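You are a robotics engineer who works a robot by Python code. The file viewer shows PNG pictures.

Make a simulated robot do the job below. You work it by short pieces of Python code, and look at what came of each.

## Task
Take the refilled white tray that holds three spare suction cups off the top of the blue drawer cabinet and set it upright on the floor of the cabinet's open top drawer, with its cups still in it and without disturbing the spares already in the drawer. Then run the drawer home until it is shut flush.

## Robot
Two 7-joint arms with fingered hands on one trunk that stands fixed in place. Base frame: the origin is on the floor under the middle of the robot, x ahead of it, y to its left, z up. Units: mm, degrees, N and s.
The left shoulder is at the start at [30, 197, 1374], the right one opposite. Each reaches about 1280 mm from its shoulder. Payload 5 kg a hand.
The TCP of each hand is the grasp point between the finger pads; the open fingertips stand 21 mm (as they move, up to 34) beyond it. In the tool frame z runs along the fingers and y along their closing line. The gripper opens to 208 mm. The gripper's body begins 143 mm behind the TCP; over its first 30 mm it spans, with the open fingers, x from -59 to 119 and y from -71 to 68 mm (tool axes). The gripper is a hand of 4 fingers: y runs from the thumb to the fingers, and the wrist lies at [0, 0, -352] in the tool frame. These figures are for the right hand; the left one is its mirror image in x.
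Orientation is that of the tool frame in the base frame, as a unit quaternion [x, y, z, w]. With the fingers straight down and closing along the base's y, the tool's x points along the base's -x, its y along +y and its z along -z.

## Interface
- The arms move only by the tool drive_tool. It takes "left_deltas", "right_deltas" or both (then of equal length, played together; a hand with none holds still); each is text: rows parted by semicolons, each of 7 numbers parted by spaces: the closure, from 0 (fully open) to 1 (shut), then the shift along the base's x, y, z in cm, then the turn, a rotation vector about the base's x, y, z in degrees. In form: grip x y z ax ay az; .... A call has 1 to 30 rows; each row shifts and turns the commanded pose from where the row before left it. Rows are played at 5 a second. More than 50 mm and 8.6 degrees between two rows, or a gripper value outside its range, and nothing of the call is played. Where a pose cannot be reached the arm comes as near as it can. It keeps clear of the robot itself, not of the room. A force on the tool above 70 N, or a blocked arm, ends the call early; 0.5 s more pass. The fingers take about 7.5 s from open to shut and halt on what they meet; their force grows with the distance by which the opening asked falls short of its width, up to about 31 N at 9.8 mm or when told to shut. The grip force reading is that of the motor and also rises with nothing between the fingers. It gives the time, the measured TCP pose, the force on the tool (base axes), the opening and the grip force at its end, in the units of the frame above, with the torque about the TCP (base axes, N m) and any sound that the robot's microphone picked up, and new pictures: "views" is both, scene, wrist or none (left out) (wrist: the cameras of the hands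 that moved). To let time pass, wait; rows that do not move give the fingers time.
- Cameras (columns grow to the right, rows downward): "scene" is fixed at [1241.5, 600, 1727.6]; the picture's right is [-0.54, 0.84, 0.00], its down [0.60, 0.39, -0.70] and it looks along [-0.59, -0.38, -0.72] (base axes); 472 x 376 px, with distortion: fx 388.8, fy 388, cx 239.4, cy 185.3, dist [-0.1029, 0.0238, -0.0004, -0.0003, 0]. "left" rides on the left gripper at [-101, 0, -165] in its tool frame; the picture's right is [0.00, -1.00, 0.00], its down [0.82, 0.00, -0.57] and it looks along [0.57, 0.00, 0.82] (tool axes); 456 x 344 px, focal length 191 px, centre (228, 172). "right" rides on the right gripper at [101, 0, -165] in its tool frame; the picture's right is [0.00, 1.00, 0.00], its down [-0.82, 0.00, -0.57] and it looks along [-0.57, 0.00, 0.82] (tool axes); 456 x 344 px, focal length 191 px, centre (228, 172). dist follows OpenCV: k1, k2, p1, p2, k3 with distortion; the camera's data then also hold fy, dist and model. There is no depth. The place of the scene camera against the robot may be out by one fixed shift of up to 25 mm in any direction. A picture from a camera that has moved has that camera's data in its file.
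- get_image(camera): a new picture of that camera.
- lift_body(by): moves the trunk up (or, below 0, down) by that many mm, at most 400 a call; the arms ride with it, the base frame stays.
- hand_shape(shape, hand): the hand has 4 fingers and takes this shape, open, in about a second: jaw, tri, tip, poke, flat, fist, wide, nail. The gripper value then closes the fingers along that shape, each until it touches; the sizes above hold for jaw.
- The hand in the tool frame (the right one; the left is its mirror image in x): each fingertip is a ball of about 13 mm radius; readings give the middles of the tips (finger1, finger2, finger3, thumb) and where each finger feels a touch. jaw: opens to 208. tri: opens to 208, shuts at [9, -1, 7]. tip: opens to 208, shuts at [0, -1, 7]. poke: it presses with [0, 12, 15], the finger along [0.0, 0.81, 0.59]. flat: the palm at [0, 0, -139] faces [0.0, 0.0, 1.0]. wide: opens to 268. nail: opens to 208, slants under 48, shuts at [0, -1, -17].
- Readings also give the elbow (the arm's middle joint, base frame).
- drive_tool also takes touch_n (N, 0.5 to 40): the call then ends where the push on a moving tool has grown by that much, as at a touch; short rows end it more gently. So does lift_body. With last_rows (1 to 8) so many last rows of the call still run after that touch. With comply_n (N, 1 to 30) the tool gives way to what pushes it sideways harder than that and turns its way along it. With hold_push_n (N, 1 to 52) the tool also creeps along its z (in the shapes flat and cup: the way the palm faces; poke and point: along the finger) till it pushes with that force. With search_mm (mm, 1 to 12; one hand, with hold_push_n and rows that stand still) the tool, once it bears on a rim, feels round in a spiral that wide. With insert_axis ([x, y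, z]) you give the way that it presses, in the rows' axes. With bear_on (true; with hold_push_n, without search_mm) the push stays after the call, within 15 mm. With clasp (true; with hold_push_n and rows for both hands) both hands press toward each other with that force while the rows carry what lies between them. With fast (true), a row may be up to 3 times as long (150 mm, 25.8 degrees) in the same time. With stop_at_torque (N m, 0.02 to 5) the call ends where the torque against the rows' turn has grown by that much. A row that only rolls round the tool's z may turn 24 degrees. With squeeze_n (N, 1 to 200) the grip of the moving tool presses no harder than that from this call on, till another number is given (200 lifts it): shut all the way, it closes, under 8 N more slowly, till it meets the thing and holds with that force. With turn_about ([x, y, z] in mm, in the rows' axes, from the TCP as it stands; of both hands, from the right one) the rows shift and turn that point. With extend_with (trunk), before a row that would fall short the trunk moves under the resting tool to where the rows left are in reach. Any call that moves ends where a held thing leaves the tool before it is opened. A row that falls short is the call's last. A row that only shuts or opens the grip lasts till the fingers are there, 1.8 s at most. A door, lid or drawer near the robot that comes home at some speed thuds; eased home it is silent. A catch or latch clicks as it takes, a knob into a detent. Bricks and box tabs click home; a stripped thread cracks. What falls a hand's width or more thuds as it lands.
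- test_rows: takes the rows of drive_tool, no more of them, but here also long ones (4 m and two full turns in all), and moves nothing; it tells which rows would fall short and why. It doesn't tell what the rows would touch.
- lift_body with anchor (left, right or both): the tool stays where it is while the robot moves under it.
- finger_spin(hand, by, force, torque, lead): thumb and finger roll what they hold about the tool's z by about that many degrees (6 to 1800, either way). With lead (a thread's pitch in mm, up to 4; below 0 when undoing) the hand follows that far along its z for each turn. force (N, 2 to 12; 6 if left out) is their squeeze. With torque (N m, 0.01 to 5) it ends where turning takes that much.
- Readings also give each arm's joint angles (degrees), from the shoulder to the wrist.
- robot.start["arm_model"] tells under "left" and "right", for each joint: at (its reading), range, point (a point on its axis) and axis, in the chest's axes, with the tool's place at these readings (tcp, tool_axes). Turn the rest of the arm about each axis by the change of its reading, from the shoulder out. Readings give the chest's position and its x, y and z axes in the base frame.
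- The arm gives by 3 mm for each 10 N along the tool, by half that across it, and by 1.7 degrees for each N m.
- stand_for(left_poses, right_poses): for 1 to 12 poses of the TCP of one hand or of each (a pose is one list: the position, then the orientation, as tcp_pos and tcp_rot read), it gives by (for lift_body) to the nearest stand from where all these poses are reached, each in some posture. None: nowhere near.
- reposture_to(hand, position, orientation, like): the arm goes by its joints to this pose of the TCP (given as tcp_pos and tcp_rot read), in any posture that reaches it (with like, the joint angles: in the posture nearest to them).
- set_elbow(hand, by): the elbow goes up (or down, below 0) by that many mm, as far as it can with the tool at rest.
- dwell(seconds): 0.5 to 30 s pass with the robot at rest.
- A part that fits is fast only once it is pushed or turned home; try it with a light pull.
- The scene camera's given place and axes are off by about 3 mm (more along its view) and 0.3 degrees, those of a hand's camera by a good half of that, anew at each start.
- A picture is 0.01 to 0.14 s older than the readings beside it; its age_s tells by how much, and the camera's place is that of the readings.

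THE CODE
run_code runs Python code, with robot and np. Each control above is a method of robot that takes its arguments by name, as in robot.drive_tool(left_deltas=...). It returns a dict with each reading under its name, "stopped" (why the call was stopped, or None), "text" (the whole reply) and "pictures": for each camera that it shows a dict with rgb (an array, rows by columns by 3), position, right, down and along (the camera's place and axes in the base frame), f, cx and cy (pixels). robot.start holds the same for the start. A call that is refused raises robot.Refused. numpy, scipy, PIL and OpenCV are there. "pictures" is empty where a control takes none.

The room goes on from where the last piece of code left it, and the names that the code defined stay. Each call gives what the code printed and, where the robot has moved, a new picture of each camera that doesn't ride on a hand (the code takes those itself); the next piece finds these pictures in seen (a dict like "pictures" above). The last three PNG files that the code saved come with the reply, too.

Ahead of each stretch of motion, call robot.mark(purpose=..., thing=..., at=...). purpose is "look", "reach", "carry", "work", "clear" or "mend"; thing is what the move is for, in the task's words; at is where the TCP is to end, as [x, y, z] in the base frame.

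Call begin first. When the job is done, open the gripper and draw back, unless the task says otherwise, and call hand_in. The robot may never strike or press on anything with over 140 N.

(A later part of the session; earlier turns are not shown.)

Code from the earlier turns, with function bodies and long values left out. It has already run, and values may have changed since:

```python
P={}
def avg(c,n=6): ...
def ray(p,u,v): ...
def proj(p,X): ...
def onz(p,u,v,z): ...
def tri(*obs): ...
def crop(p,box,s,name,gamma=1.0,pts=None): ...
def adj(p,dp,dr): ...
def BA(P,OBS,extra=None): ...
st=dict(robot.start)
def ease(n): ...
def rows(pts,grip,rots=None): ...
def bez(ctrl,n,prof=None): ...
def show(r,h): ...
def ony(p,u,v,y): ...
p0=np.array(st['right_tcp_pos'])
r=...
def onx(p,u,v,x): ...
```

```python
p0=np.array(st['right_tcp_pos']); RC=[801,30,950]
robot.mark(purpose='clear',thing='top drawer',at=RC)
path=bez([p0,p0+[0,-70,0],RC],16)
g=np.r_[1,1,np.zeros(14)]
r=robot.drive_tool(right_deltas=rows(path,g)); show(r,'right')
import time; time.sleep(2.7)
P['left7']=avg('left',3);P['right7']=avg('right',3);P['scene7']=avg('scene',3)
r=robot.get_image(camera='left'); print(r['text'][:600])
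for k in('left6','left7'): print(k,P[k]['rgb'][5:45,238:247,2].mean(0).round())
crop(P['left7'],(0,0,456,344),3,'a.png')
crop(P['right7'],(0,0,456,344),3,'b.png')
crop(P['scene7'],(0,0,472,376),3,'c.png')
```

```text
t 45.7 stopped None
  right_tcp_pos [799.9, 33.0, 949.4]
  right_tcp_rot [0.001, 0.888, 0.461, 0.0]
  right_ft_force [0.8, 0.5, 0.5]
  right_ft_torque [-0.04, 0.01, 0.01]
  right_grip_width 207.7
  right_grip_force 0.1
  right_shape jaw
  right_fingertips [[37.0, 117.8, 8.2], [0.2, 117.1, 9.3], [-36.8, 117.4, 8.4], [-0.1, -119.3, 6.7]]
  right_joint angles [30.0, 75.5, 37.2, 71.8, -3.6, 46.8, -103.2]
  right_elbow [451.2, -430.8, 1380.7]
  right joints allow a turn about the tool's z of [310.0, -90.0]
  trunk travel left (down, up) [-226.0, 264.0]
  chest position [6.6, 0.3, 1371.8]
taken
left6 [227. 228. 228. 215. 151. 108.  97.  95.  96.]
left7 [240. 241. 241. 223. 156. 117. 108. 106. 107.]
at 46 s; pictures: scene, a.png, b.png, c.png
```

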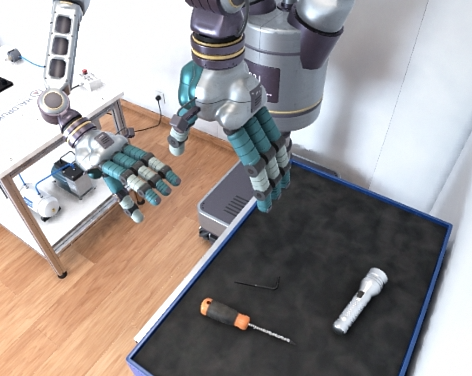

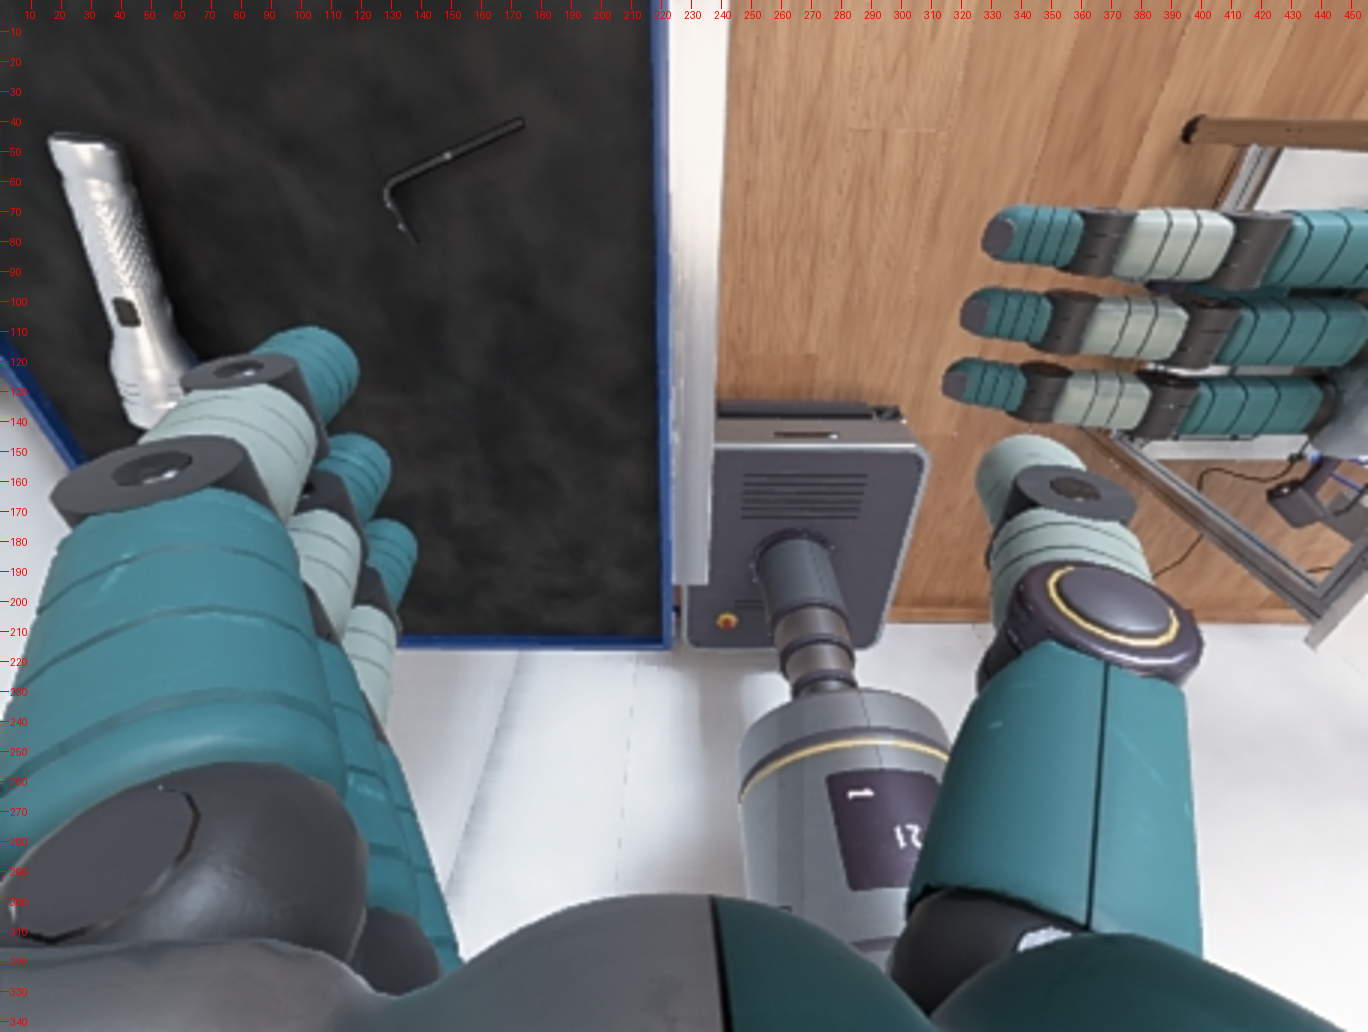

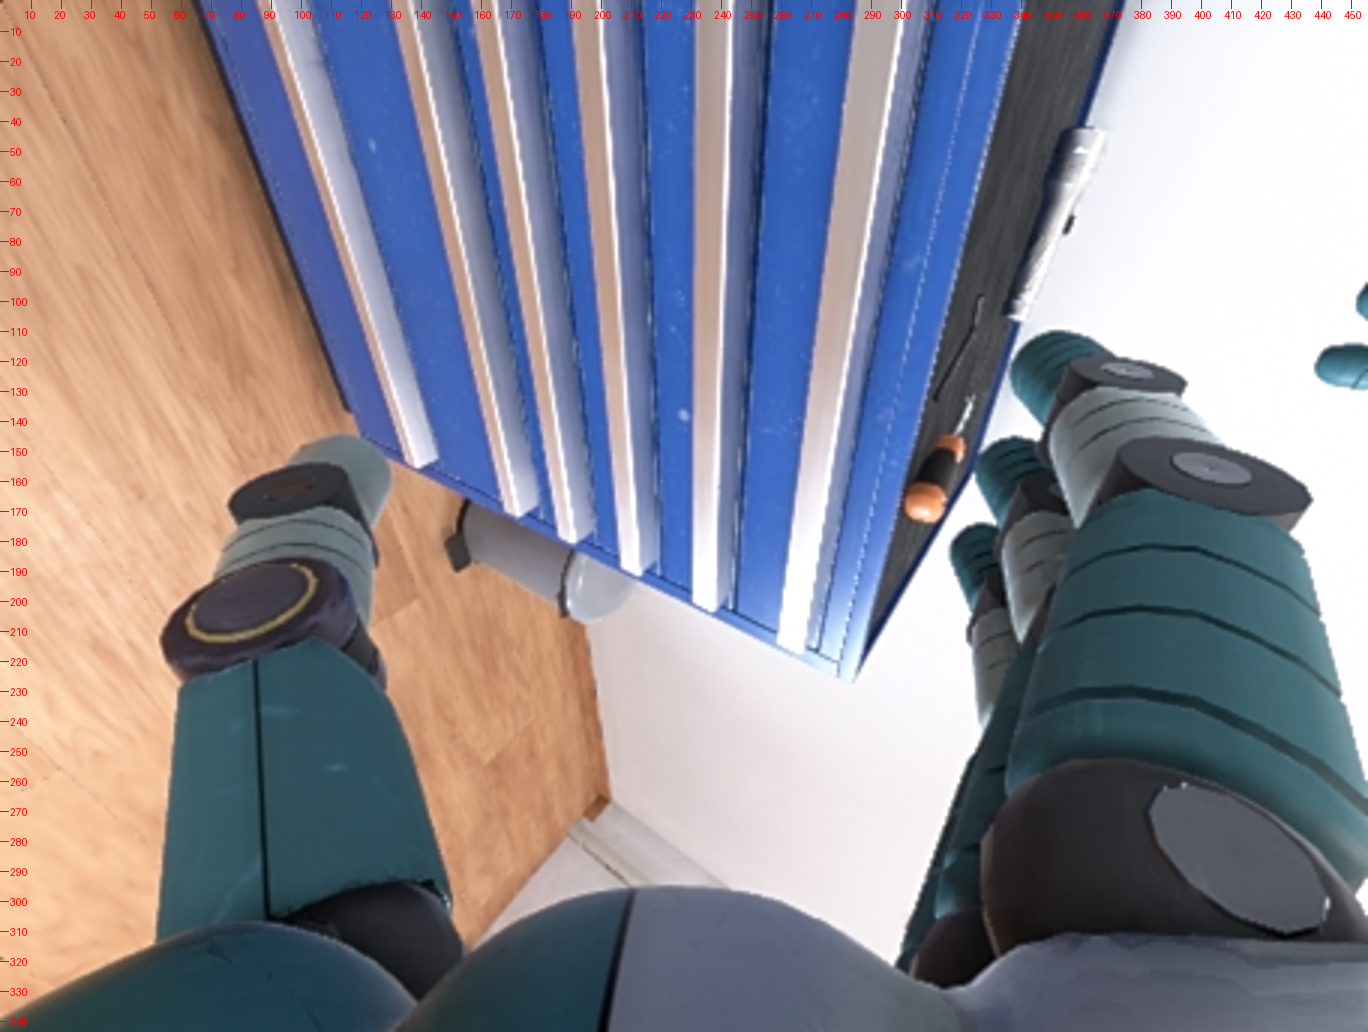

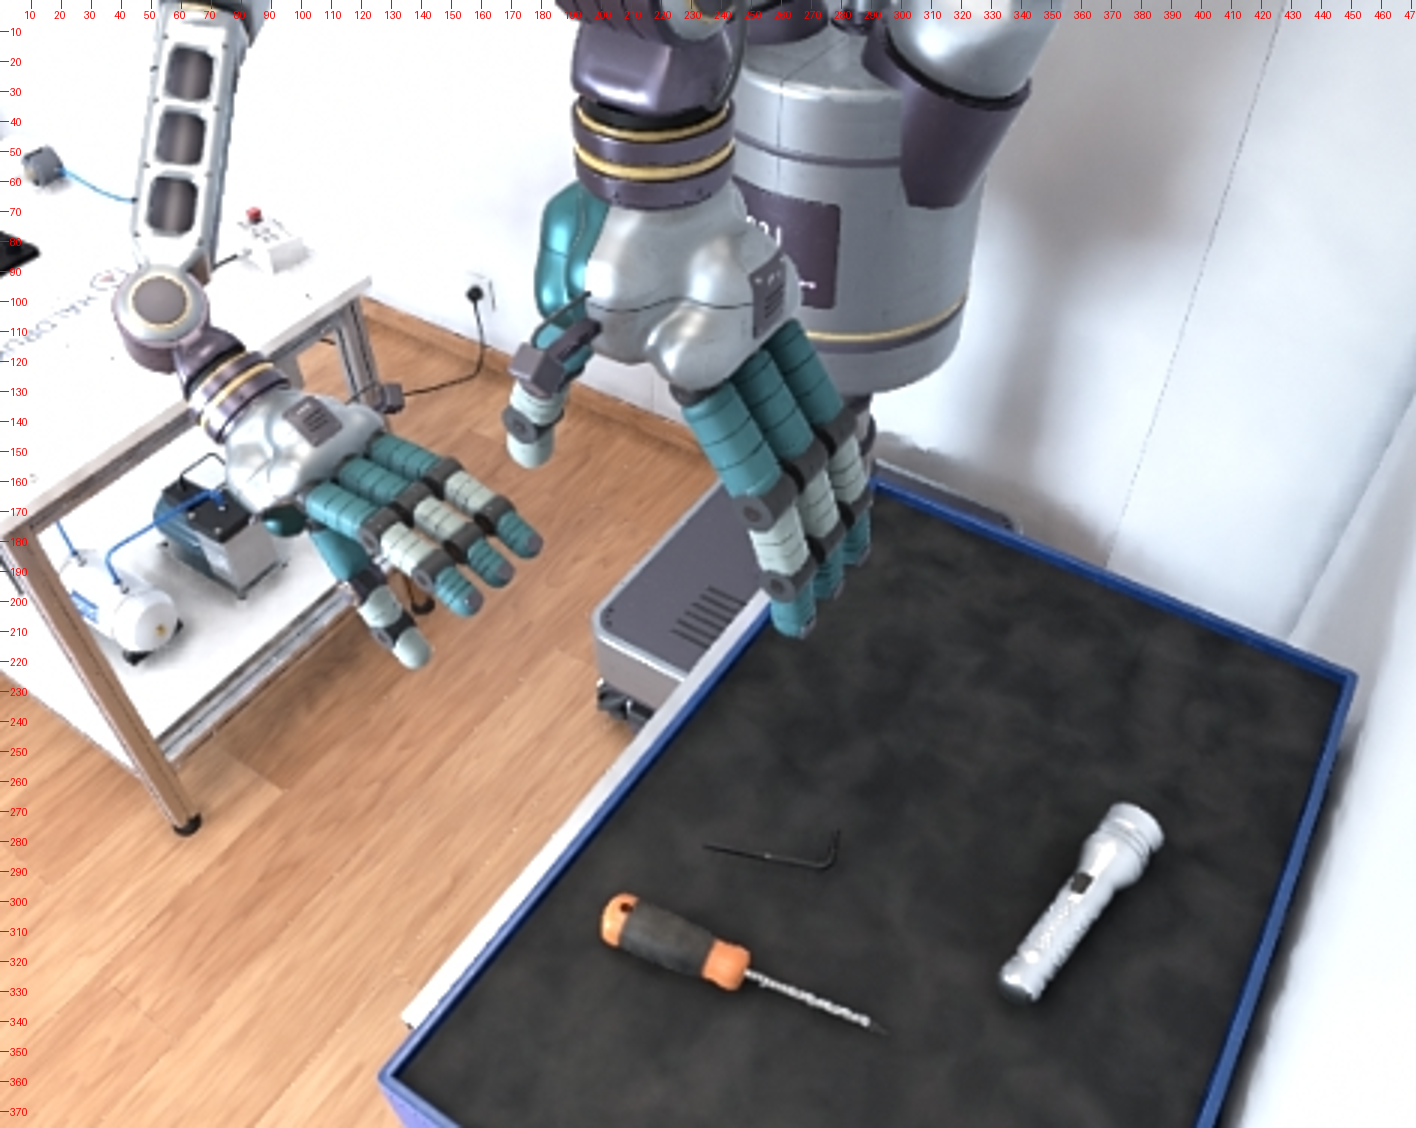

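Request:
hand_in()

```text
Handed in.
```

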